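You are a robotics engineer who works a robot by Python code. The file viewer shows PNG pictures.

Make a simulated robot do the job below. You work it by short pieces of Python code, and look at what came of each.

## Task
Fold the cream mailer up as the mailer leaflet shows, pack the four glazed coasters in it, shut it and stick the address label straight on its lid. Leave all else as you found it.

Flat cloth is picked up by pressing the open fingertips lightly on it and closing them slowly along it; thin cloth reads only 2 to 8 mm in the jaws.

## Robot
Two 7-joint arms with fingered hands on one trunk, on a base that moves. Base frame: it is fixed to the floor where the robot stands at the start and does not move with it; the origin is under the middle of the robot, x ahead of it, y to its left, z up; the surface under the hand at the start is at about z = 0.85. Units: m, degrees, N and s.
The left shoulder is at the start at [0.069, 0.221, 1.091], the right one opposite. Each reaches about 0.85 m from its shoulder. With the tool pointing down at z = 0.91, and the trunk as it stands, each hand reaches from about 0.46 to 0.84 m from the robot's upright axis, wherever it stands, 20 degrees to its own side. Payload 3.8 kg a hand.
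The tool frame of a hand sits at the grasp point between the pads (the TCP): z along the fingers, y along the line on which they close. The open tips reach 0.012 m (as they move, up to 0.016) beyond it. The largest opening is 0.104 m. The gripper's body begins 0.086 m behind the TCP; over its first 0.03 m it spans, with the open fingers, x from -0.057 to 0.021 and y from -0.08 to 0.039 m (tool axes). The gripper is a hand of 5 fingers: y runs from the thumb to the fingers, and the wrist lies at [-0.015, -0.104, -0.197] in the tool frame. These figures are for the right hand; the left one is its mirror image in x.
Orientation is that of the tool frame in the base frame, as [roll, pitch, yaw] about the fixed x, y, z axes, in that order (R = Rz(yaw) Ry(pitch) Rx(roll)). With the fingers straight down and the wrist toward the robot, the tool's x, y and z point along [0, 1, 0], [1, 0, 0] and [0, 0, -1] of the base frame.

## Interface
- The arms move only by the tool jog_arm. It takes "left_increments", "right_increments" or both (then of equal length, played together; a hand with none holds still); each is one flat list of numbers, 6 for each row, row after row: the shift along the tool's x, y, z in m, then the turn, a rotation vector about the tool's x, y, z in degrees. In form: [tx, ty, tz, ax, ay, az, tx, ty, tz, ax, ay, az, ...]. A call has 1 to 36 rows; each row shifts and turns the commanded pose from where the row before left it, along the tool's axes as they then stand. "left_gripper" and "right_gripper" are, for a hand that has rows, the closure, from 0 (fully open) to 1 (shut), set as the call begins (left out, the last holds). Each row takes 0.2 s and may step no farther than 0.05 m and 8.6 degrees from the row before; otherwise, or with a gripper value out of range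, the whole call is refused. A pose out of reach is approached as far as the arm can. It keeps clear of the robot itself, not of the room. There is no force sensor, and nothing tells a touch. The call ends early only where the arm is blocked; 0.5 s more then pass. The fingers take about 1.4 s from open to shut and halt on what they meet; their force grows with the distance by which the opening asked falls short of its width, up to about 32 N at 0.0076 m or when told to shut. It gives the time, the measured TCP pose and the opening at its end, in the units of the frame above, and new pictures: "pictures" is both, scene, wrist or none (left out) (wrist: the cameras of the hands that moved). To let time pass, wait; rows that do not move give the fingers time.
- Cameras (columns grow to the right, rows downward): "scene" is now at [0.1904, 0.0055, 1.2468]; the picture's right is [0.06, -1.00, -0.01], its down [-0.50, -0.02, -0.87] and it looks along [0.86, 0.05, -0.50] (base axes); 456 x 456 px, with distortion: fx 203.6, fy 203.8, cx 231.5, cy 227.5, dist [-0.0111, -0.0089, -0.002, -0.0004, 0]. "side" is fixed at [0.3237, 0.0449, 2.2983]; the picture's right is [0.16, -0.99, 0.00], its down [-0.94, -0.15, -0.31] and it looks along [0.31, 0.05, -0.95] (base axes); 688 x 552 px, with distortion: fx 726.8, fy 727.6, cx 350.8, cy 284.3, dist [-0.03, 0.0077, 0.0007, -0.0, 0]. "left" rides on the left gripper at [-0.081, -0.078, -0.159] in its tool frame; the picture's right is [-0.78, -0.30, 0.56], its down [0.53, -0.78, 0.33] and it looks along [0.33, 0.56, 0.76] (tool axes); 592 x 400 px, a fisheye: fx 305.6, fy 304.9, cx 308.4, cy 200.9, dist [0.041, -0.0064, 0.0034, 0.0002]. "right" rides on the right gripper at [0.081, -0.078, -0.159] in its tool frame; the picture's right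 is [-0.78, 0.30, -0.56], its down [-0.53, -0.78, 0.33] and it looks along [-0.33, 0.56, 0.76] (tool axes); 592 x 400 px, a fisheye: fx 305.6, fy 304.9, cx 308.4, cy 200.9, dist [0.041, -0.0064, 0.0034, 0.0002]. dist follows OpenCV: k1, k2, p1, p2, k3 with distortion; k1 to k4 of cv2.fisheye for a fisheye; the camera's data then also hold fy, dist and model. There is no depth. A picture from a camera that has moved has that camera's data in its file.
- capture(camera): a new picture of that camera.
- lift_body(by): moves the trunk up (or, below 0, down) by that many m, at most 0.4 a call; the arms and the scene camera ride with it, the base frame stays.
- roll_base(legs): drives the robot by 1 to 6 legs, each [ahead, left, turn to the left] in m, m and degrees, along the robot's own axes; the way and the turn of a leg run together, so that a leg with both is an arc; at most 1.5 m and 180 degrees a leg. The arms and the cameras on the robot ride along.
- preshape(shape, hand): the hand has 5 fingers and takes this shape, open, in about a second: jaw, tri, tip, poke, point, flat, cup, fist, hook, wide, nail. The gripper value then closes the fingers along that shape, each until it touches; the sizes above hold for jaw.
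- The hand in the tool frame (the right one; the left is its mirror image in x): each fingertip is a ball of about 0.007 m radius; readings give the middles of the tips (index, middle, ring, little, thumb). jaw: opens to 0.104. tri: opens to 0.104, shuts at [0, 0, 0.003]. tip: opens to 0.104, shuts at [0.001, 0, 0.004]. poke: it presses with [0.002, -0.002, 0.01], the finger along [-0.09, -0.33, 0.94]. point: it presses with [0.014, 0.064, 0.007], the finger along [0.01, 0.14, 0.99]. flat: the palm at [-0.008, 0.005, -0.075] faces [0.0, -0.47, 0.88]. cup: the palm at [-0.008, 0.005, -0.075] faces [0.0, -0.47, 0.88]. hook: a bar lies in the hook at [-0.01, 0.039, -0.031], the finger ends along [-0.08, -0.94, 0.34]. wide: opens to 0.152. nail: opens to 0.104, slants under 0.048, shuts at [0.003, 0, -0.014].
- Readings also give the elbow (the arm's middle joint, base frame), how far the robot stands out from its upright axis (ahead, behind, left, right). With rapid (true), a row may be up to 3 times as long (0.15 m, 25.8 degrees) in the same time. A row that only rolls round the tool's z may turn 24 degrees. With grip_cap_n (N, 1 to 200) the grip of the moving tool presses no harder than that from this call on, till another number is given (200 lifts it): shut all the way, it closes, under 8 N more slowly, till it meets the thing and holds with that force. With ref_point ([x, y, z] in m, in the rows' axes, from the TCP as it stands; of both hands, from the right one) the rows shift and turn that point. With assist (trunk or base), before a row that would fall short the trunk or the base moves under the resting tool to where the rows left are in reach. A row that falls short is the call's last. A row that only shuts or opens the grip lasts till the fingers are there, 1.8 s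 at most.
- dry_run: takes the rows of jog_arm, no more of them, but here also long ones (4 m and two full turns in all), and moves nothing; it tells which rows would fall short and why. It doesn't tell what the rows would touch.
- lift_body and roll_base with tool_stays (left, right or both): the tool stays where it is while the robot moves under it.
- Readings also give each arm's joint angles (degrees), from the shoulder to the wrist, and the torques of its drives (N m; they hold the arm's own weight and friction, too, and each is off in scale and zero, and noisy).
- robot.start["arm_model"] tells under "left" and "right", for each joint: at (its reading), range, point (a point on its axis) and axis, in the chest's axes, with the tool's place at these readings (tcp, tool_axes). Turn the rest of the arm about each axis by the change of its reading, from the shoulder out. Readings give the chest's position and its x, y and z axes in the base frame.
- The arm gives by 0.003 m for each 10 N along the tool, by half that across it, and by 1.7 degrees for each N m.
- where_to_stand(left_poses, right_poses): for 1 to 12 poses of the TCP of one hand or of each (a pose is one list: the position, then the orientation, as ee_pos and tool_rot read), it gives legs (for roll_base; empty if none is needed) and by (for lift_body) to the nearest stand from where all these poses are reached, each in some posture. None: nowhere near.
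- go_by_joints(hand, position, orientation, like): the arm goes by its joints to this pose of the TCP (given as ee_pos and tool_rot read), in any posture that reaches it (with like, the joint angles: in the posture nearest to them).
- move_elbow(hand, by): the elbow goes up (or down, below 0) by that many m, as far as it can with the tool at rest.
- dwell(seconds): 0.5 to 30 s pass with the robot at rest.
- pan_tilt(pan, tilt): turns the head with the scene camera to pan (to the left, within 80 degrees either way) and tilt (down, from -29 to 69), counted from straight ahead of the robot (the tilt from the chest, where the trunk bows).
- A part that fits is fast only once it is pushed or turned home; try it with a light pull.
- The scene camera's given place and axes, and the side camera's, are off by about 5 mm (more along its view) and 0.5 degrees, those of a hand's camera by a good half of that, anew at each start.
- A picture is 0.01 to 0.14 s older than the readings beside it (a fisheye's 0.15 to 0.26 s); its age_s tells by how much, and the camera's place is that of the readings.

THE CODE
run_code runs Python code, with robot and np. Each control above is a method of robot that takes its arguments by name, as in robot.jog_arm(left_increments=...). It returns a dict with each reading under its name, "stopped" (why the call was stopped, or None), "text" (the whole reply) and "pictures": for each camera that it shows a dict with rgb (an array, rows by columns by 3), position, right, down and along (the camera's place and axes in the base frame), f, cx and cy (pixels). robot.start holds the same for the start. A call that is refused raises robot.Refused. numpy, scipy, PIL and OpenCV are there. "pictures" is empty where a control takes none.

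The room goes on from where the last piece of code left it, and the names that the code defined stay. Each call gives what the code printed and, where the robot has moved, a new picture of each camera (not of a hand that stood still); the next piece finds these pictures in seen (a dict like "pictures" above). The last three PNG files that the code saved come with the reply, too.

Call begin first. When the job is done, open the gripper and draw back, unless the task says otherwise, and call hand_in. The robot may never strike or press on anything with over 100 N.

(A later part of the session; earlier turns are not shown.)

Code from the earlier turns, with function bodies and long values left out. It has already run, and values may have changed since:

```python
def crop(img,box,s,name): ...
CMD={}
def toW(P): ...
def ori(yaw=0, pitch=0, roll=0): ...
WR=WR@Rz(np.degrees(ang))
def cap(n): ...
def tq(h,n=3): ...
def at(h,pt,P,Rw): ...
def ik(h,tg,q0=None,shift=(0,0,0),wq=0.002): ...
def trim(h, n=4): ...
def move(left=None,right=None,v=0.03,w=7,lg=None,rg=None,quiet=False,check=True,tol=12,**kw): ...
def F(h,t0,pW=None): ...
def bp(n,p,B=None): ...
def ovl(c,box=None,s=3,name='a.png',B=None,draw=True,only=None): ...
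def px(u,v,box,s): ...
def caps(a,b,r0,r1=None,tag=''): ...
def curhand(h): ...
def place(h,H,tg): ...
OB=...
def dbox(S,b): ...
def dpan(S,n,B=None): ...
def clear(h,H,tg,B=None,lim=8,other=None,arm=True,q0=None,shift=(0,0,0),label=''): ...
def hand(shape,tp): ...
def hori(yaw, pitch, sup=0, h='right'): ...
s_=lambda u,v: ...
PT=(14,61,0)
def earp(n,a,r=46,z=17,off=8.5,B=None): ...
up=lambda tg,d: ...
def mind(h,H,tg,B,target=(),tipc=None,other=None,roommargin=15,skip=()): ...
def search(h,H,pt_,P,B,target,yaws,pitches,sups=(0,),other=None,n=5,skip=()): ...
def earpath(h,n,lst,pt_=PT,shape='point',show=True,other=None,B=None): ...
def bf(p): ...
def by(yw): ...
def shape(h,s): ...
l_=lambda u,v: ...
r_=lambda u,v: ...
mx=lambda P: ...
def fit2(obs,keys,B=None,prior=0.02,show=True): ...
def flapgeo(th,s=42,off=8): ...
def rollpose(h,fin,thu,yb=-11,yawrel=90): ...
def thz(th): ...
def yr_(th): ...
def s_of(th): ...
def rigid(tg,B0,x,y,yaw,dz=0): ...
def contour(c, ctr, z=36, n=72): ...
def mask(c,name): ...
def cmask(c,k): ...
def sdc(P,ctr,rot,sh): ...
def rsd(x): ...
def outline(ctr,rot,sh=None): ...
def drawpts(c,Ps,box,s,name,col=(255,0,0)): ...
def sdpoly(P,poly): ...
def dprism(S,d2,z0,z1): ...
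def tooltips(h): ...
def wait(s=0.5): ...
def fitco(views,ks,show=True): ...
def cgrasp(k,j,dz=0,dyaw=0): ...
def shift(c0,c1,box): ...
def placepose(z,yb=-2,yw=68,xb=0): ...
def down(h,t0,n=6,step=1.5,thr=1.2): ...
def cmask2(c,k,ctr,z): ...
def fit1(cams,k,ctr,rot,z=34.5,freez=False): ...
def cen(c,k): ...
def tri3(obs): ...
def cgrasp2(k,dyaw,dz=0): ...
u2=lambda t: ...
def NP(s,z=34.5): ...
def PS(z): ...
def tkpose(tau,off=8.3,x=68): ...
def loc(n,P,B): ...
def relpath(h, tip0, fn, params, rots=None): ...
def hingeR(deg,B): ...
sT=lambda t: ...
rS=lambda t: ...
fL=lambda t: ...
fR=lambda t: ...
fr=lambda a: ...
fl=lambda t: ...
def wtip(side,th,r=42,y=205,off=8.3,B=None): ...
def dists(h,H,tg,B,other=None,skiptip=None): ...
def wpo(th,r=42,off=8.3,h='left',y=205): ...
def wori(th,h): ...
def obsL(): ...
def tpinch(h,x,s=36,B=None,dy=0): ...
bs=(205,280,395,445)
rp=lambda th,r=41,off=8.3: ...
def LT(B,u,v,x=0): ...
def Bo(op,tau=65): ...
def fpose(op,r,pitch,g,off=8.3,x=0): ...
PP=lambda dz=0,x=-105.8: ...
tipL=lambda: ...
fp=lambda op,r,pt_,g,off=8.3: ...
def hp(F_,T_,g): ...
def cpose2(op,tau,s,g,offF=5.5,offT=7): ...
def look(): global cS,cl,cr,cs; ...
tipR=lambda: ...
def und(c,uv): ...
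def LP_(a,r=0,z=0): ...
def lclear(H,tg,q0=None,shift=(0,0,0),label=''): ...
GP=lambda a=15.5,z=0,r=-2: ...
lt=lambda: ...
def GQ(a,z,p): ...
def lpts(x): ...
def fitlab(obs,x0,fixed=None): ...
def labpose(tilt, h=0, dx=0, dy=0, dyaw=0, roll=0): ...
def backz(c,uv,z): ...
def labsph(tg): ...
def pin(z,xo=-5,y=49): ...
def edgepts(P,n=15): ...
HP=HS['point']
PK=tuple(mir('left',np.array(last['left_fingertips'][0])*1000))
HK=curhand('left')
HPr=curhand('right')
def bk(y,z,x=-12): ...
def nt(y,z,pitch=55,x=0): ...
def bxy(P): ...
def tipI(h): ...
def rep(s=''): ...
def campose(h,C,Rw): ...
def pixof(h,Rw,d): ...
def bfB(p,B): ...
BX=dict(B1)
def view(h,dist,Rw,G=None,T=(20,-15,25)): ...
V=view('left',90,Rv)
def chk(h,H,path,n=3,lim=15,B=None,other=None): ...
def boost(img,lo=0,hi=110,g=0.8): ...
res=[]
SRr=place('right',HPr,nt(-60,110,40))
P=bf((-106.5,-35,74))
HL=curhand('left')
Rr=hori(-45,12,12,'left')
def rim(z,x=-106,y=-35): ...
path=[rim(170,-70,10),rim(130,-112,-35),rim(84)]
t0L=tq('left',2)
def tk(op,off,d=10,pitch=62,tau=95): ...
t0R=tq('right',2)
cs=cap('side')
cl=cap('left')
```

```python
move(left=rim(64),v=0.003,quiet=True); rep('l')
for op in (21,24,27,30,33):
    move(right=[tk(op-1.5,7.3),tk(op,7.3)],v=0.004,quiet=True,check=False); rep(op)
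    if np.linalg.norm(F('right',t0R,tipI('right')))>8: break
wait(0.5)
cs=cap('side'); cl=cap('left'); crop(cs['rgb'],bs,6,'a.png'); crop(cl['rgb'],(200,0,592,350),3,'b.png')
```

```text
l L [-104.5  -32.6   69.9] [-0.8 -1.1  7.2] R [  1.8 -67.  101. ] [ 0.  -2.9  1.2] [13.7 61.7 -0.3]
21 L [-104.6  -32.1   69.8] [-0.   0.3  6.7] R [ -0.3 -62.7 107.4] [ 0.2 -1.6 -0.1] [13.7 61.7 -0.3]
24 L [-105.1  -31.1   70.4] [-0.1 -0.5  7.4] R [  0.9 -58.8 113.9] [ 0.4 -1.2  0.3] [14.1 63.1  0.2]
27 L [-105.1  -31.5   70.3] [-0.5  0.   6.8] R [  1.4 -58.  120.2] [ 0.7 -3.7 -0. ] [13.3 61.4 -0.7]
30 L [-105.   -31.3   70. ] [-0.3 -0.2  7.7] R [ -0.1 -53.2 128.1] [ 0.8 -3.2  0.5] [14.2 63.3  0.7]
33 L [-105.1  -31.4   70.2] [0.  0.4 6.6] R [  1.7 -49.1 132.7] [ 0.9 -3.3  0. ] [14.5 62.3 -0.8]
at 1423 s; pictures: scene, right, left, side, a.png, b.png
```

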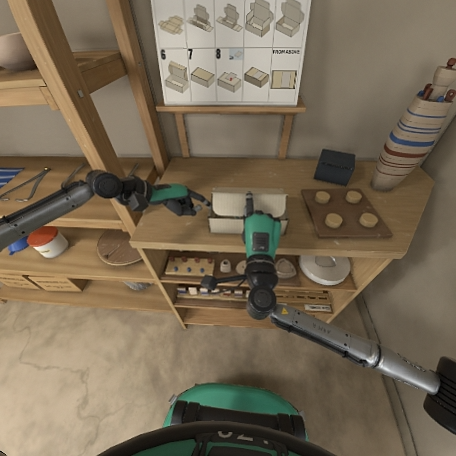

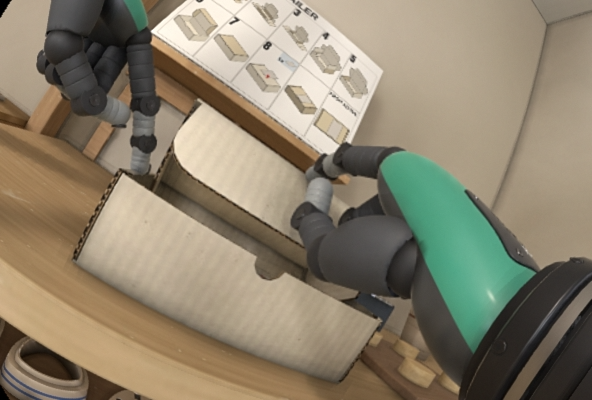

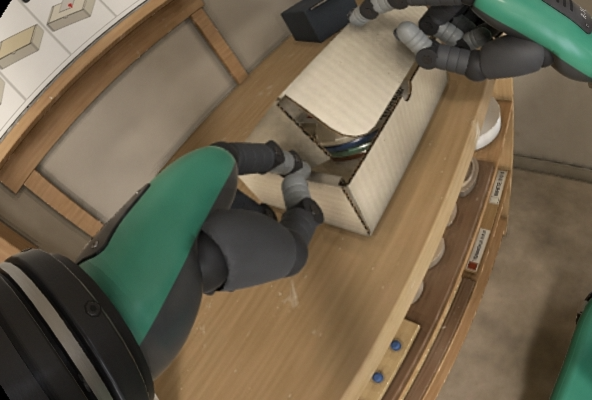

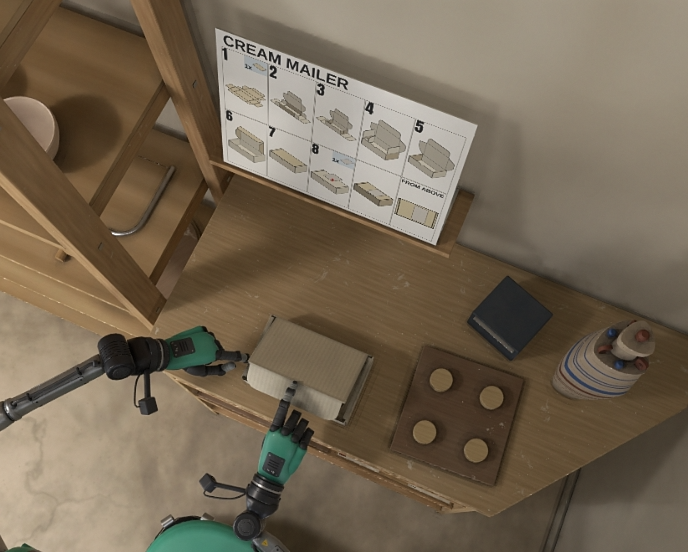

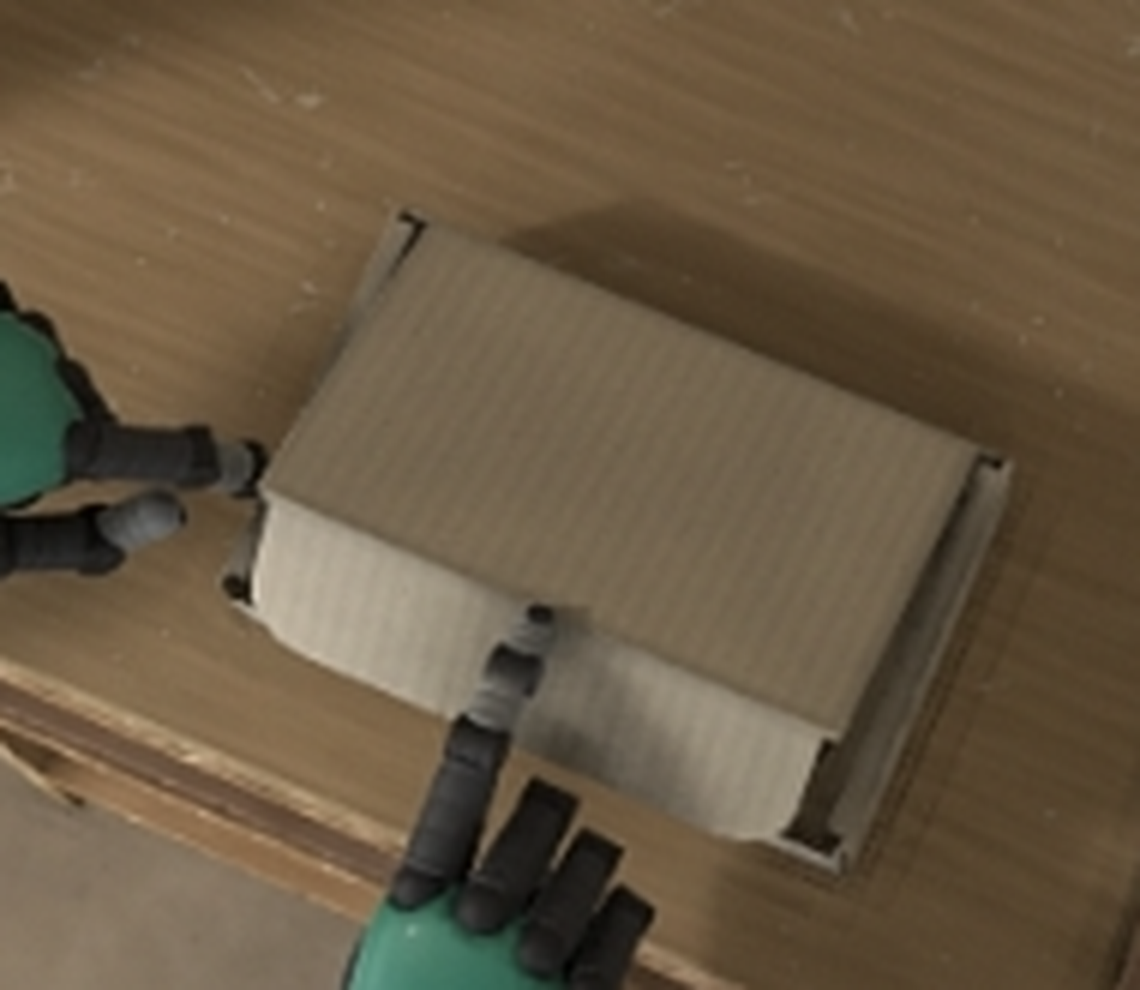

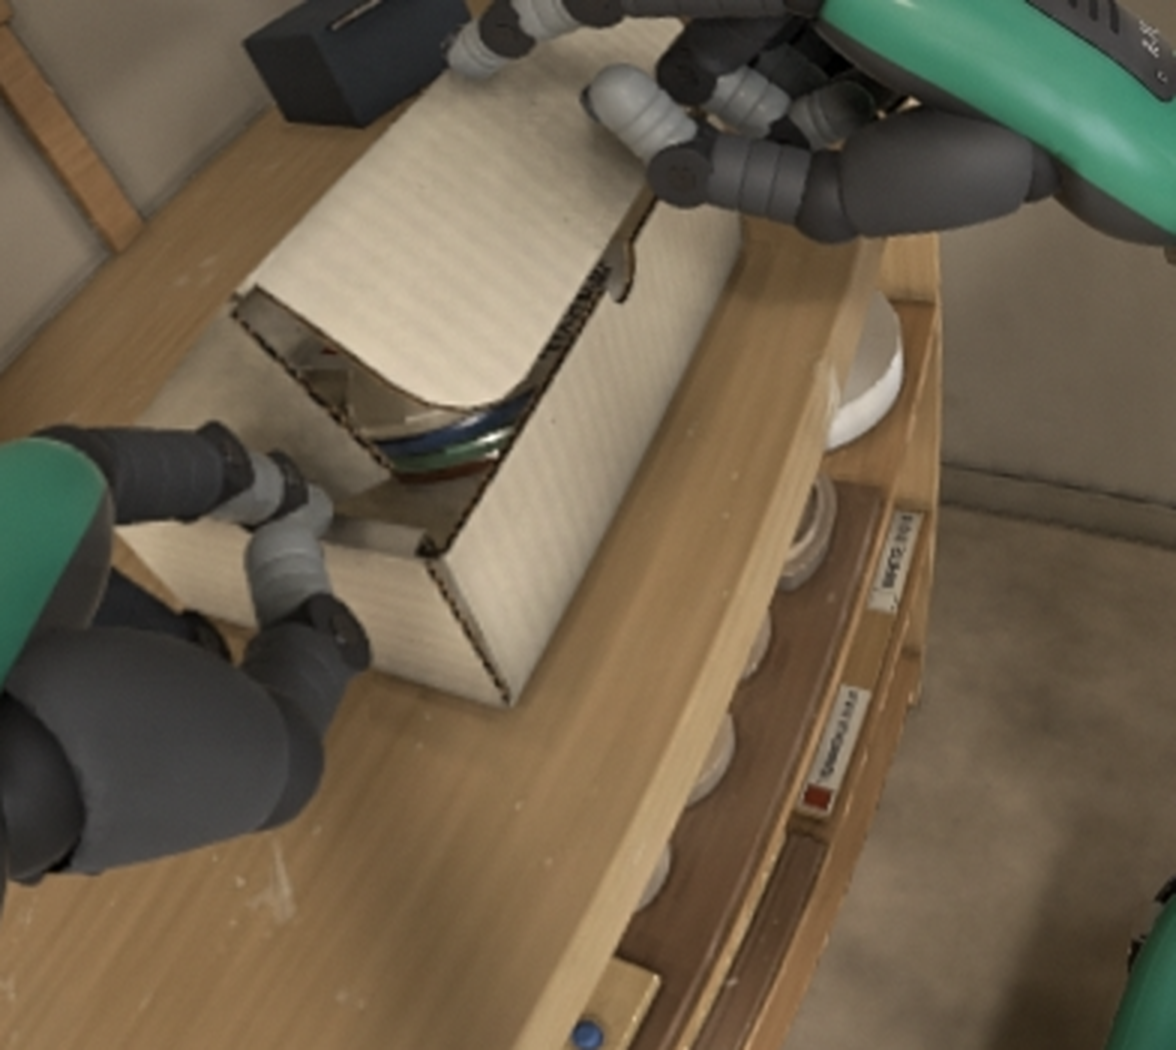

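```python
move(right=[up(CMD['right'],(0,-5,1)),up(CMD['right'],(0,-70,0))],v=0.006)
wait(0.8)
cs=cap('side'); cl=cap('left'); cr=cap('right'); crop(cs['rgb'],bs,6,'a.png'); crop(cl['rgb'],(200,0,592,350),3,'b.png'); crop(cr['rgb'],(60,60,420,380),3.4,'c.png')
```

```text
right at [  94.9 -158.7   75.6] dev [ 0.4 -1.  -1.8] [ 0.1  0.2 -0.2] w 0.0961 q [27.4, 30.6, -74.2, 121.1, -70.0, -76.0, 86.2]
at 1427 s; pictures: scene, right, left, side, a.png, b.png, c.png
```

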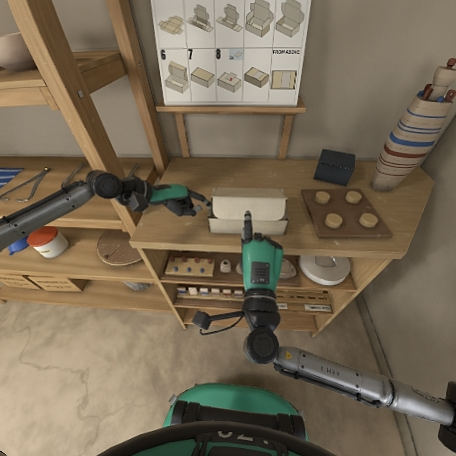

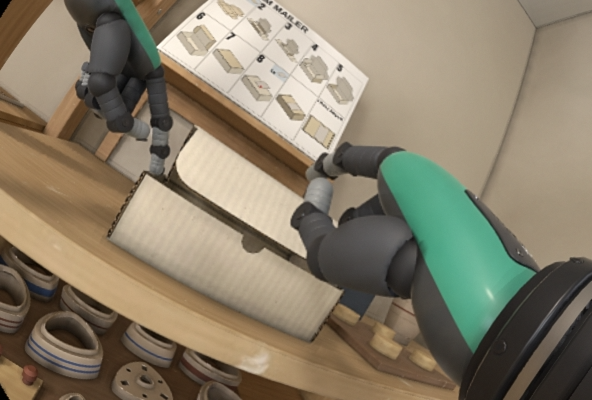

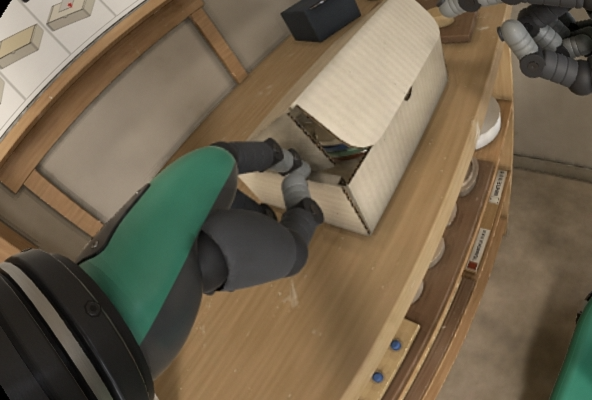

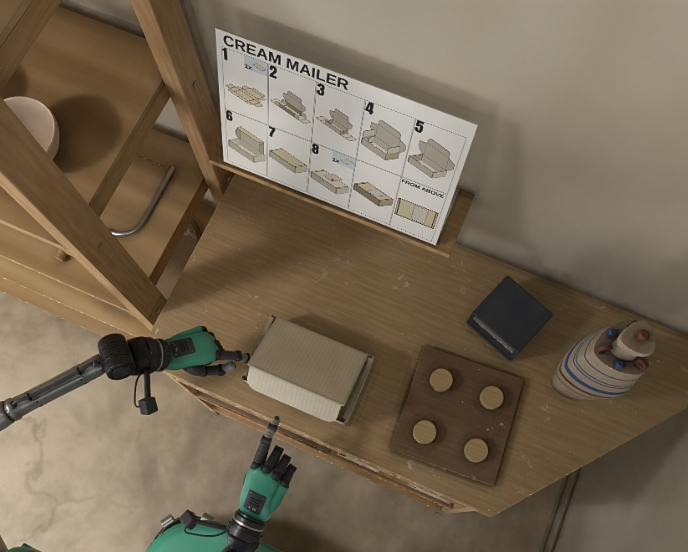

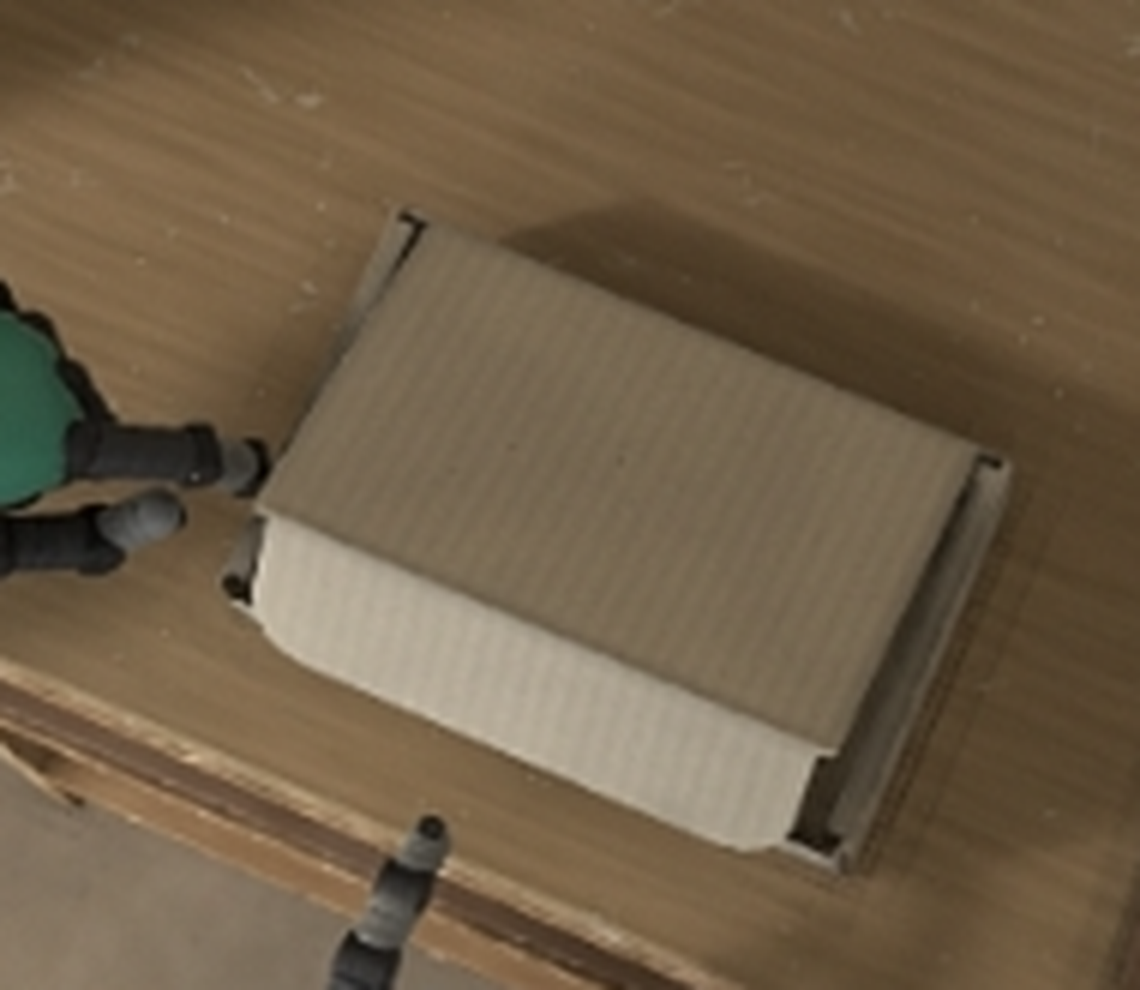

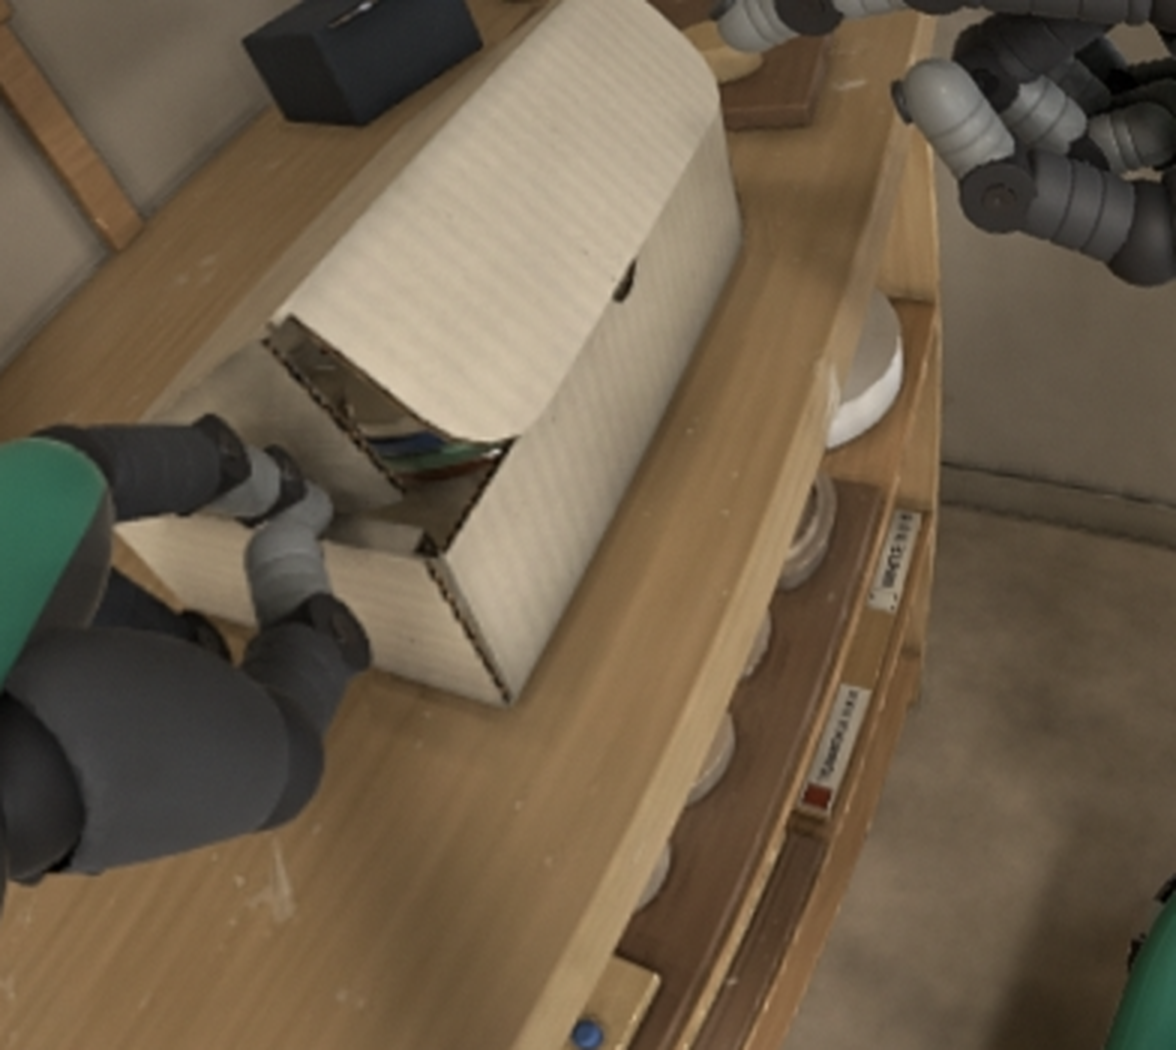

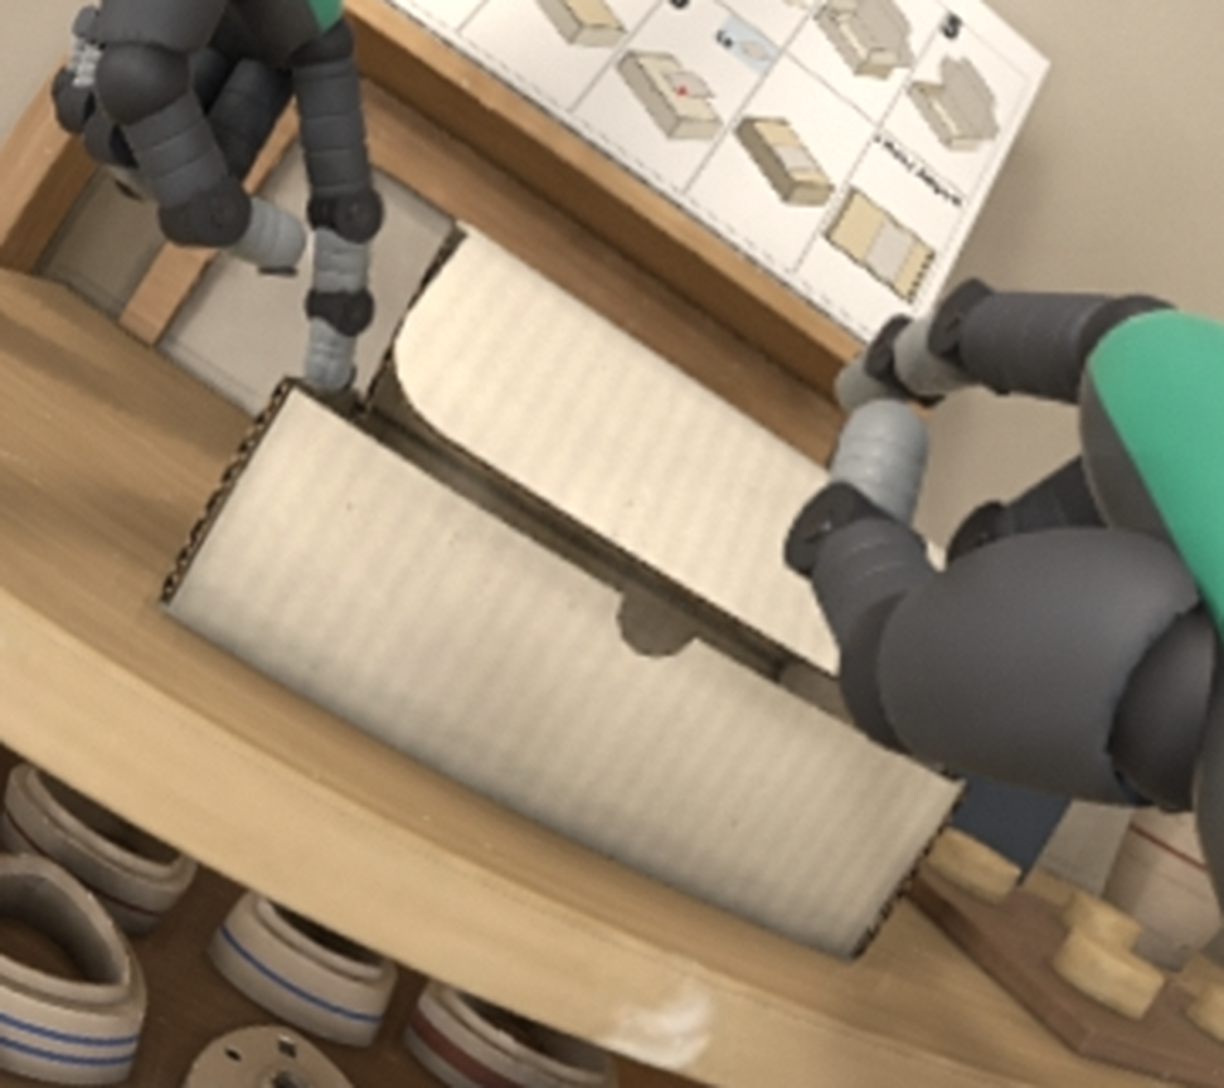

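```python
b1=(200,0,592,350); b2=(60,60,420,380)
obs=[(cs,'sideL',(-172,-68),px(222,580,bs,6)),(cs,'sideR',(172,-68),px(838,868,bs,6)),(cs,'sideR',(172,68),px(1010,462,bs,6)),(cs,'sideL',(-172,68),px(402,208,bs,6)),
(cs,'lid',(-96.5,259,-1),px(255,508,bs,6)),(cs,'lid',(96.5,259,-1),px(838,752,bs,6)),(cs,'lid',(-96.5,129.5,-1),px(425,222,bs,6)),(cs,'lid',(96.5,129.5,-1),px(980,452,bs,6)),
(cs,'tuck',(72,317),px(738,850,bs,6)),(cs,'tuck',(-72,317),px(305,665,bs,6)),
(cl,'lid',(-96.5,259,-1),px(272,320,b1,3)),(cl,'sideL',(-172,-68),px(428,562,b1,3)),(cl,'sideL',(-108.5,-68),px(508,700,b1,3)),(cl,'tuck',(-72,317),px(530,432,b1,3)),
(cr,'lid',(-96.5,259,-1),px(455,222,b2,3.4)),(cr,'sideL',(-172,-68),px(285,378,b2,3.4)),(cr,'sideL',(-108.5,-68),px(163,600,b2,3.4)),(cr,'sideR',(108.5,-68),px(855,958,b2,3.4)),(cr,'tuck',(-72,317),px(440,432,b2,3.4))]
B1=fit2(obs,['x','y','yaw','lid','tuck','back'],dict(BX,lid=65,tuck=80)); print('open',180-B1['back']-B1['lid'])
BX=dict(B1)
for op in (27,35,45,60,75,90,105,120,130):
    Bn=Bo(op,BX['tuck']); print(op,'edge',bxy(bp('lid',(0,259),Bn)),'tip',bxy(bp('tuck',(0,317),Bn)))
ovl(cl,b1,3,'b.png',BX,only=['lid','tuck','wingL','front'])
```

```text
{'x': 79.6, 'y': -6.8, 'yaw': 1.6, 'lid': 65.9, 'tuck': 83.5, 'back': 88.7}
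[[-0.2, -0.3], [0.3, -2.4], [-0.0, 0.4], [0.3, -0.7], [0.4, -0.9], [-1.7, 0.4], [2.0, -0.8], [-0.6, -0.5], [-3.4, -1.9], [-0.1, -1.8], [0.1, -1.8], [-0.4, -2.9], [1.4, 0.6], [2.5, -3.5], [0.1, 0.0], [-0.1, -0.4], [-2.2, 0.0], [-1.0, 1.1], [-5.5, 2.2]]
open 25.431175282151685
27 edge [  0.  -47.6 125. ] tip [  0.  -79.6  76.6]
35 edge [ -0.  -38.3 140.5] tip [ -0.  -76.7  97. ]
45 edge [ -0.  -23.8 157.8] tip [  0.  -69.2 121.6]
60 edge [  0.    3.  178.3] tip [ -0.  -50.1 155.2]
75 edge [ -0.   34.3 191.3] tip [ -0.  -23.1 182.7]
90 edge [ -0.   67.8 195.7] tip [ -0.   10.2 202.2]
105 edge [ -0.  101.3 191.3] tip [ -0.   47.3 212.5]
120 edge [ -0.  132.5 178.3] tip [  0.   85.9 212.8]
130 edge [ -0.  151.  165.4] tip [ -0.  111.1 207.4]
at 1427 s; pictures: b.png
```

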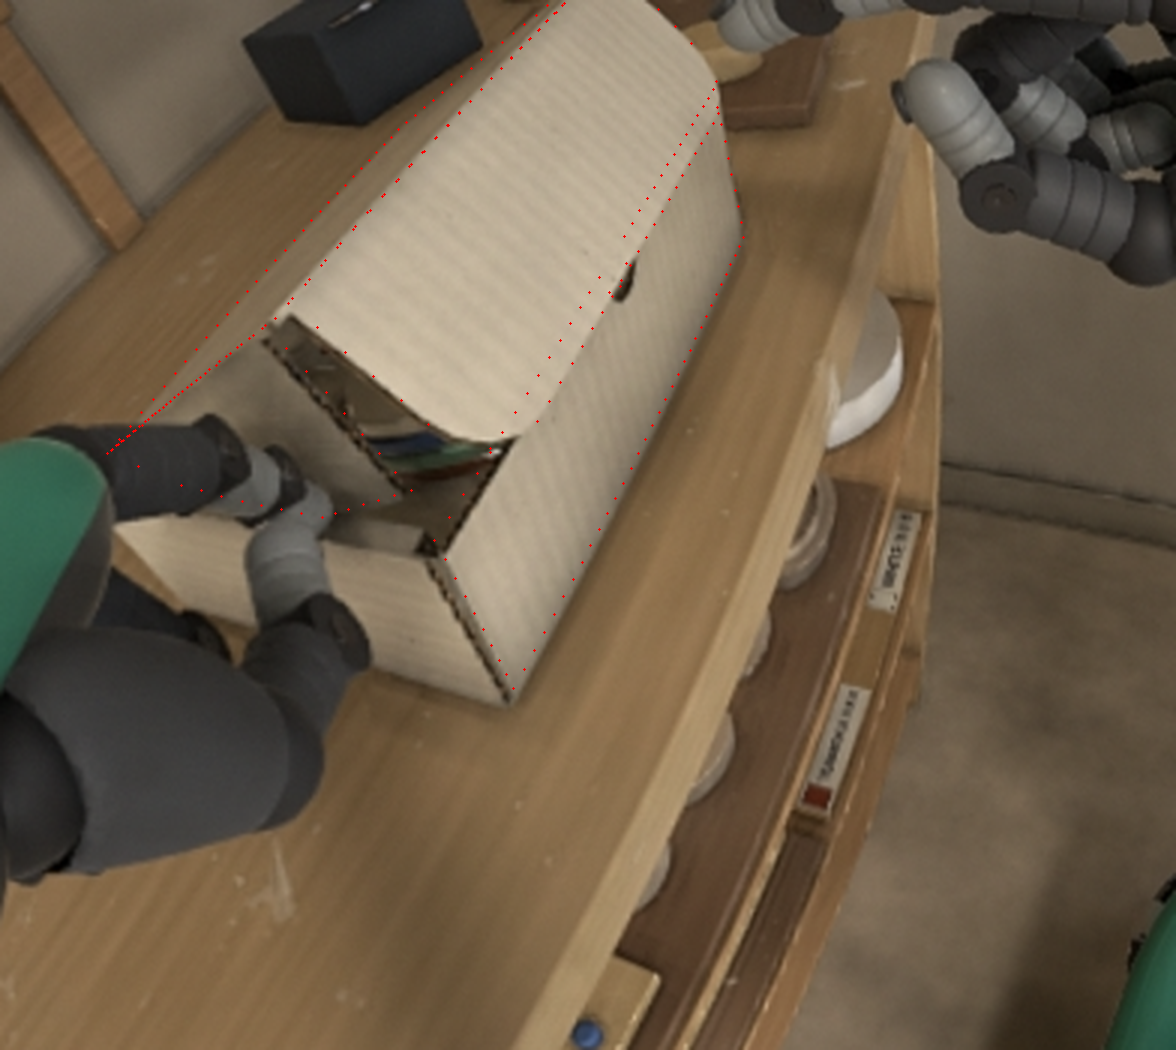

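```python
TAU=83
def ut(op,ins,pitch):
    e=bp('tuck',(0,317),Bo(op,TAU)); Rw=ori(BX['yaw'],pitch); fd=Rw@np.array([0,0.14,0.99]); dn=Rw@np.array([0,0.99,-0.14])
    return at('right',PT,e+fd*ins-dn*8,Rw)
def li(op,r,pitch): return at('right',PT,bp('lid',(0,129.5+r,9),Bo(op,TAU)),ori(BX['yaw'],pitch))
SL=place('left',HL,CMD['left'])
P1=[(nt(-115,75,65),26),(nt(-95,62.5,65),26),(nt(-74,63.5,65),26),(ut(32,9,65),32),(ut(40,10,68),40),(ut(48,14,70),48),(ut(55,20,70),55),(ut(55,45,70),55),(li(57,92,70),57),(li(70,95,65),70),(li(85,95,60),85),(li(100,95,55),100),(li(115,95,50),115),(li(128,95,45),128)]
q=None
for tg,op in P1: q=clear('right',HPr,tg,Bo(op,TAU),lim=8,q0=q,other=SL,label=str(op)+str(bxy(toW(tg[0])+(WR.T@tg[1])@np.array(PT))))
for op in (40,60,90,120): print(op,{k:round(float(v[0]),1) for k,v in dists('left',HL,CMD['left'],Bo(op,TAU),skiptip=None).items() if k in('lid','wingL','tuck')})
```

```text
26[  -0. -115.   75.] r [98, -147, 20] q[28, 30, -77, 109, -78, -75, 99] 
26[  0.  -95.   62.5] r [97, -127, 7] q[29, 28, -77, 104, -77, -73, 102] 
26[ -0.  -74.   63.5] r [96, -106, 8] q[31, 27, -76, 101, -76, -71, 103] front/i 2; tuck/i -3
32[  0.  -72.3  79.5] r [96, -104, 24] q[31, 28, -75, 104, -74, -71, 100] tuck/i -3
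40[ -0.  -66.1  99.7] r [96, -95, 43] q[33, 28, -74, 104, -75, -71, 101] tuck/i -3
48[ -0.  -54.3 118.4] r [96, -82, 61] q[35, 27, -74, 103, -75, -70, 101] tuck/i -4
55[ -0.  -39.8 133.1] r [95, -67, 76] q[36, 27, -72, 103, -73, -68, 99] tuck/i -3
55[ -0.  -15.3 127.9] r [95, -43, 71] q[39, 25, -71, 98, -73, -66, 102] front/t 4; tuck/i 1
57[ -0.   10.1 138.4] r [94, -17, 81] q[41, 23, -70, 95, -71, -64, 102] front/t 4; lid/i -1; tuck/i 2
70[ -0.   26.8 152.4] r [94, -5, 97] q[43, 23, -67, 98, -61, -62, 94] lid/i -1; tuck/i 7
85[ -0.   50.5 160. ] r [93, 14, 107] q[46, 22, -65, 98, -51, -60, 88] lid/i -1
100[ -0.   75.4 161.3] r [92, 34, 111] q[49, 21, -63, 96, -41, -59, 82] lid/i -1
115[ -0.   99.8 156.1] r [92, 54, 109] q[53, 19, -62, 92, -32, -58, 78] lid/i -0
128[ -0.  119.2 146.6] r [91, 70, 103] q[55, 17, -61, 88, -25, -57, 73] lid/i -0
40 {'lid': 41.9, 'tuck': 34.2, 'wingL': 12.6}
60 {'lid': 71.7, 'tuck': 58.6, 'wingL': 27.4}
90 {'lid': 94.5, 'tuck': 112.0, 'wingL': 58.9}
120 {'lid': 94.5, 'tuck': 165.2, 'wingL': 82.5}
at 1427 s; pictures: none, as the robot has not moved
```

```python
move(right=[nt(-125,90,65),nt(-115,70,65),nt(-97,62,65)],v=0.01); wait(0.5); t0R=tq('right',2)
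move(right=nt(-82,62,65),v=0.003,quiet=True); rep('a')
move(right=nt(-74,63.5,65),v=0.002,quiet=True); rep('b')
for op,ins,p in ((30,9,65),(35,10,66),(41,12,68),(48,15,68)):
    move(right=ut(op,ins,p),v=0.005,quiet=True); rep(op)
wait(0.5)
cs=cap('side'); cl=cap('left'); cr=cap('right'); crop(cs['rgb'],bs,6,'a.png'); crop(cl['rgb'],b1,3,'b.png')
```

```text
right at [  97.3 -129.1    6.7] dev [ 0.3  0.1 -0. ] [-0.1 -0.1 -0.5] w 0.0961 q [28.1, 28.1, -76.4, 104.2, -77.8, -73.4, 101.6]
a L [-107.   -33.8   70.6] [-0.2 -0.3  7.4] R [  0.9 -82.7  62.1] [ 0.6 -2.8 -0.2] [14.7 62.2  0.2]
b L [-107.   -32.3   70.4] [-0.3 -0.2  7. ] R [ -0.5 -74.6  64.6] [-0.1 -0.8 -0.4] [14.7 62.2  0.2]
30 L [-106.5  -32.7   71.6] [ 0.2 -0.2  7. ] R [  1.3 -74.2  74.7] [-0.2 -0.7 -0.4] [13.6 62.5  0.5]
35 L [-106.3  -33.7   71.3] [-0.4 -0.7  8.2] R [  1.5 -70.2  87.7] [ 0.1 -2.2 -0.7] [13.7 62.4 -0.7]
41 L [-105.6  -32.9   69.7] [-0.5 -0.3  6.9] R [  2.5 -62.7 105.1] [ 0.  -2.1 -0.7] [13.7 62.8  0. ]
48 L [-105.6  -32.8   69.7] [-0.6 -0.4  7.2] R [  1.4 -54.3 118.3] [ 0.5 -3.4 -1.3] [13.9 62.5  0.4]
at 1439 s; pictures: scene, right, side, a.png, b.png
```

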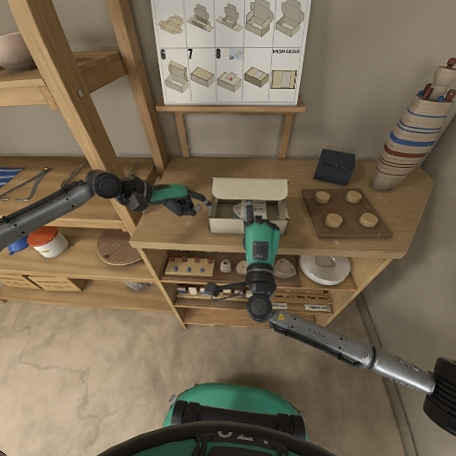

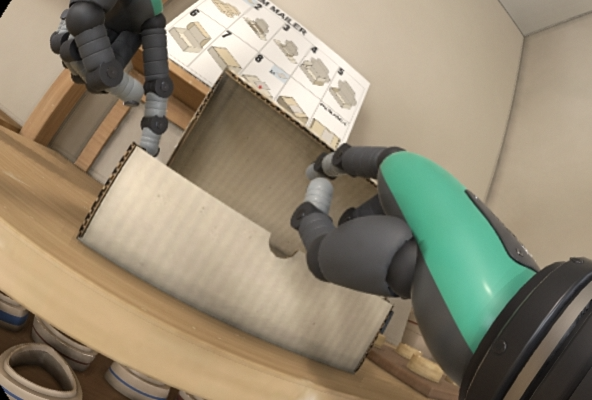

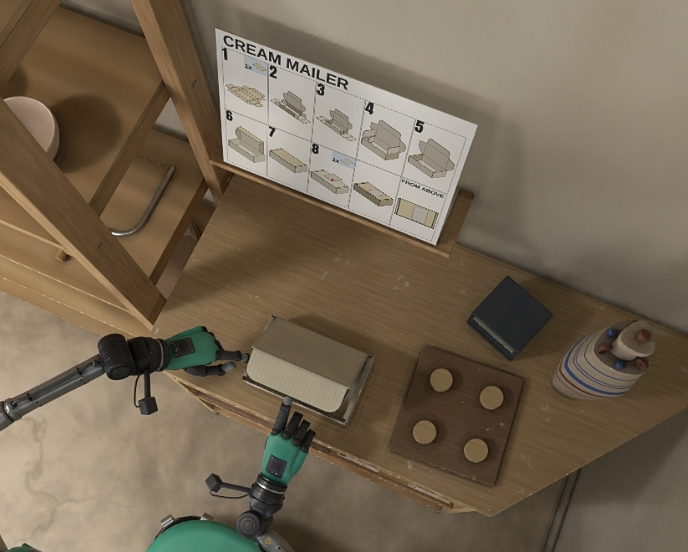

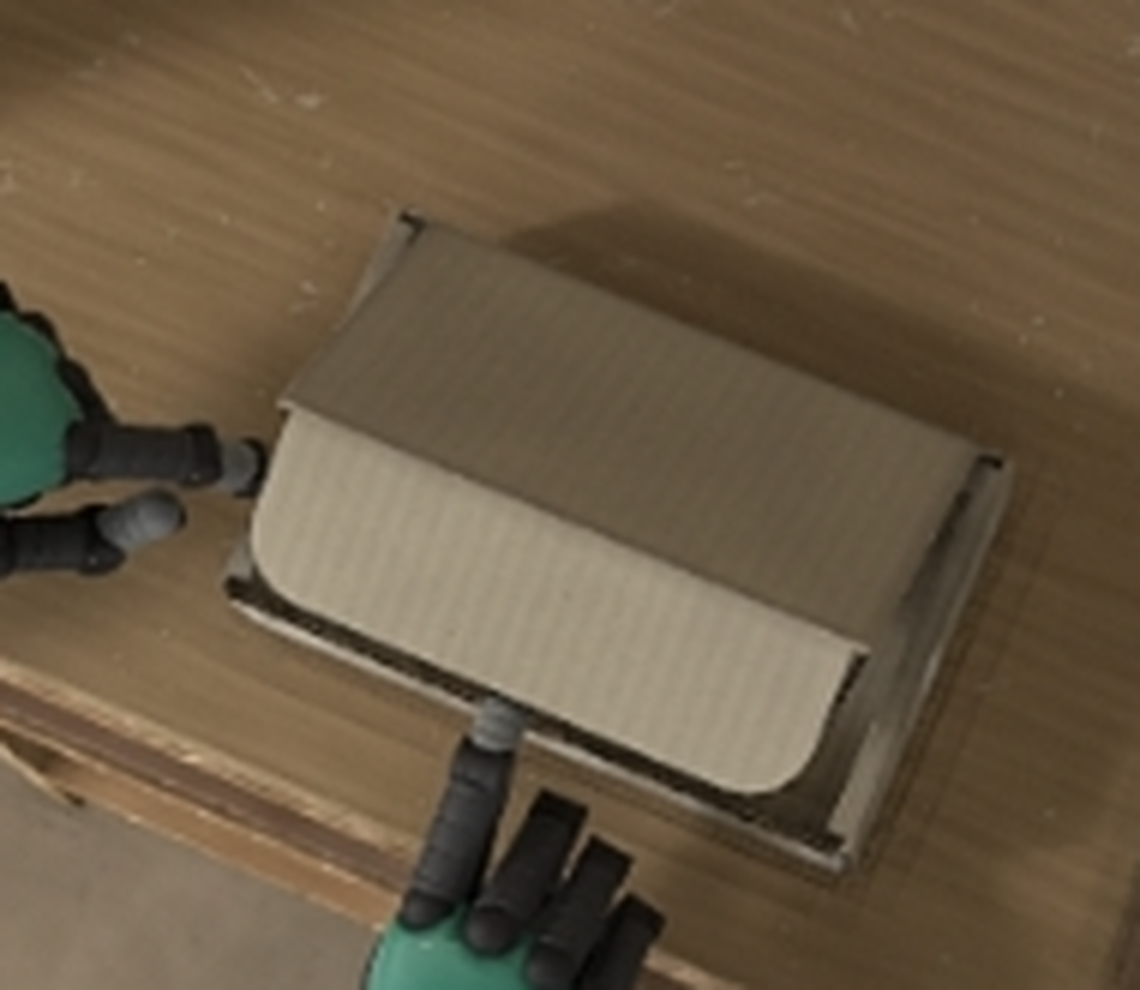

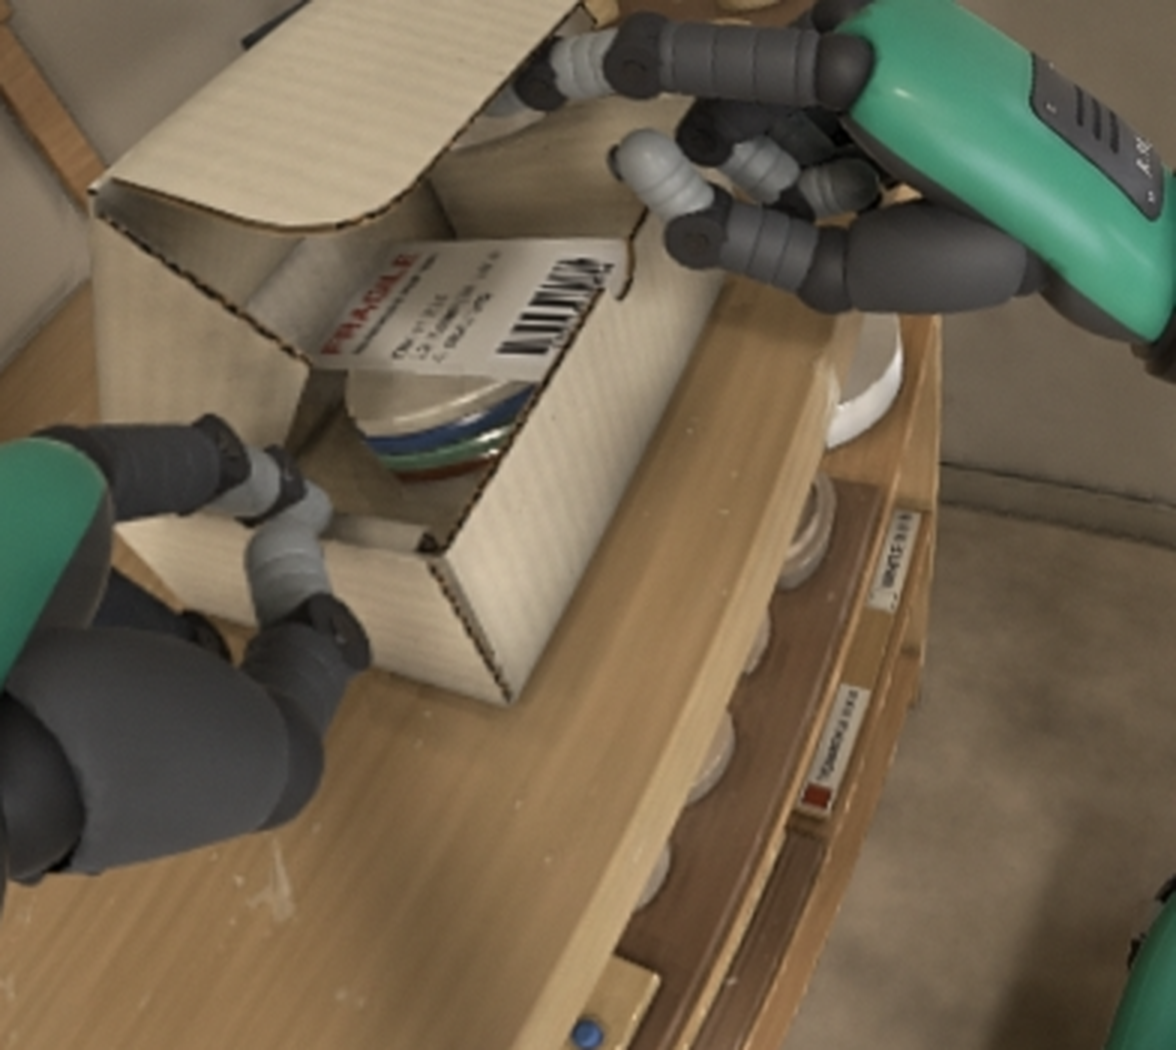

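```python
path=[(ut(55,18,68),55),(ut(62,22,66),62),(ut(63,45,65),63),(li(66,95,65),66),(li(76,95,62),76),(li(86,95,60),86),(li(98,95,55),98),(li(110,95,50),110),(li(122,95,45),122),(li(130,95,45),130)]
q=None
for tg,op in path[:4]: q=clear('right',HPr,tg,Bo(op,TAU),lim=8,q0=q,other=SL,label=str(op))
for tg,op in path:
    move(right=tg,v=0.007,quiet=True); rep(op)
    if np.linalg.norm(F('right',t0R,tipI('right')))>8: break
move(right=li(100,95,55),v=0.01); wait(0.6)
cs=cap('side'); cl=cap('left'); cr=cap('right'); crop(cs['rgb'],(205,250,395,445),5.5,'a.png'); crop(cl['rgb'],(100,0,592,350),2.5,'b.png')
```

```text
55 r [95, -71, 76] q[36, 27, -71, 106, -71, -68, 97] tuck/i -4
62 r [95, -59, 90] q[37, 27, -69, 107, -66, -67, 93] tuck/i -3
63 r [94, -37, 86] q[39, 26, -68, 103, -64, -64, 94] tuck/i 1
66 r [94, -11, 94] q[42, 24, -67, 99, -62, -62, 94] lid/i -1; tuck/i 3
55 L [-105.3  -33.3   70.1] [-0.3 -0.7  7.2] R [  3.8 -42.4 133.8] [ 1.2 -4.8 -1.6] [13.2 63.6  0.1]
62 L [-106.9  -32.8   70. ] [-0.5 -0.5  7.5] R [  1.1 -29.6 148.2] [ 1.2 -4.4 -2.2] [14.5 62.9 -1.3]
63 L [-106.2  -32.3   69.9] [-0.3 -0.4  7. ] R [  0.5  -5.5 142.8] [ 1.3 -6.4 -2. ] [14.1 64.3 -0.7]
66 L [-106.   -32.7   69.9] [-0.2 -0.4  6.8] R [  1.   19.2 150.1] [ 2.2 -9.4 -2.2] [14.1 61.7  0. ]
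right at [ 93.1  32.2 110.2] dev [ 0.6 -1.8 -1.1] [-0.1 -0.1 -0.5] w 0.096 q [48.1, 20.7, -62.0, 96.2, -41.6, -58.7, 81.2]
at 1446 s; pictures: scene, right, left, side, a.png, b.png
```

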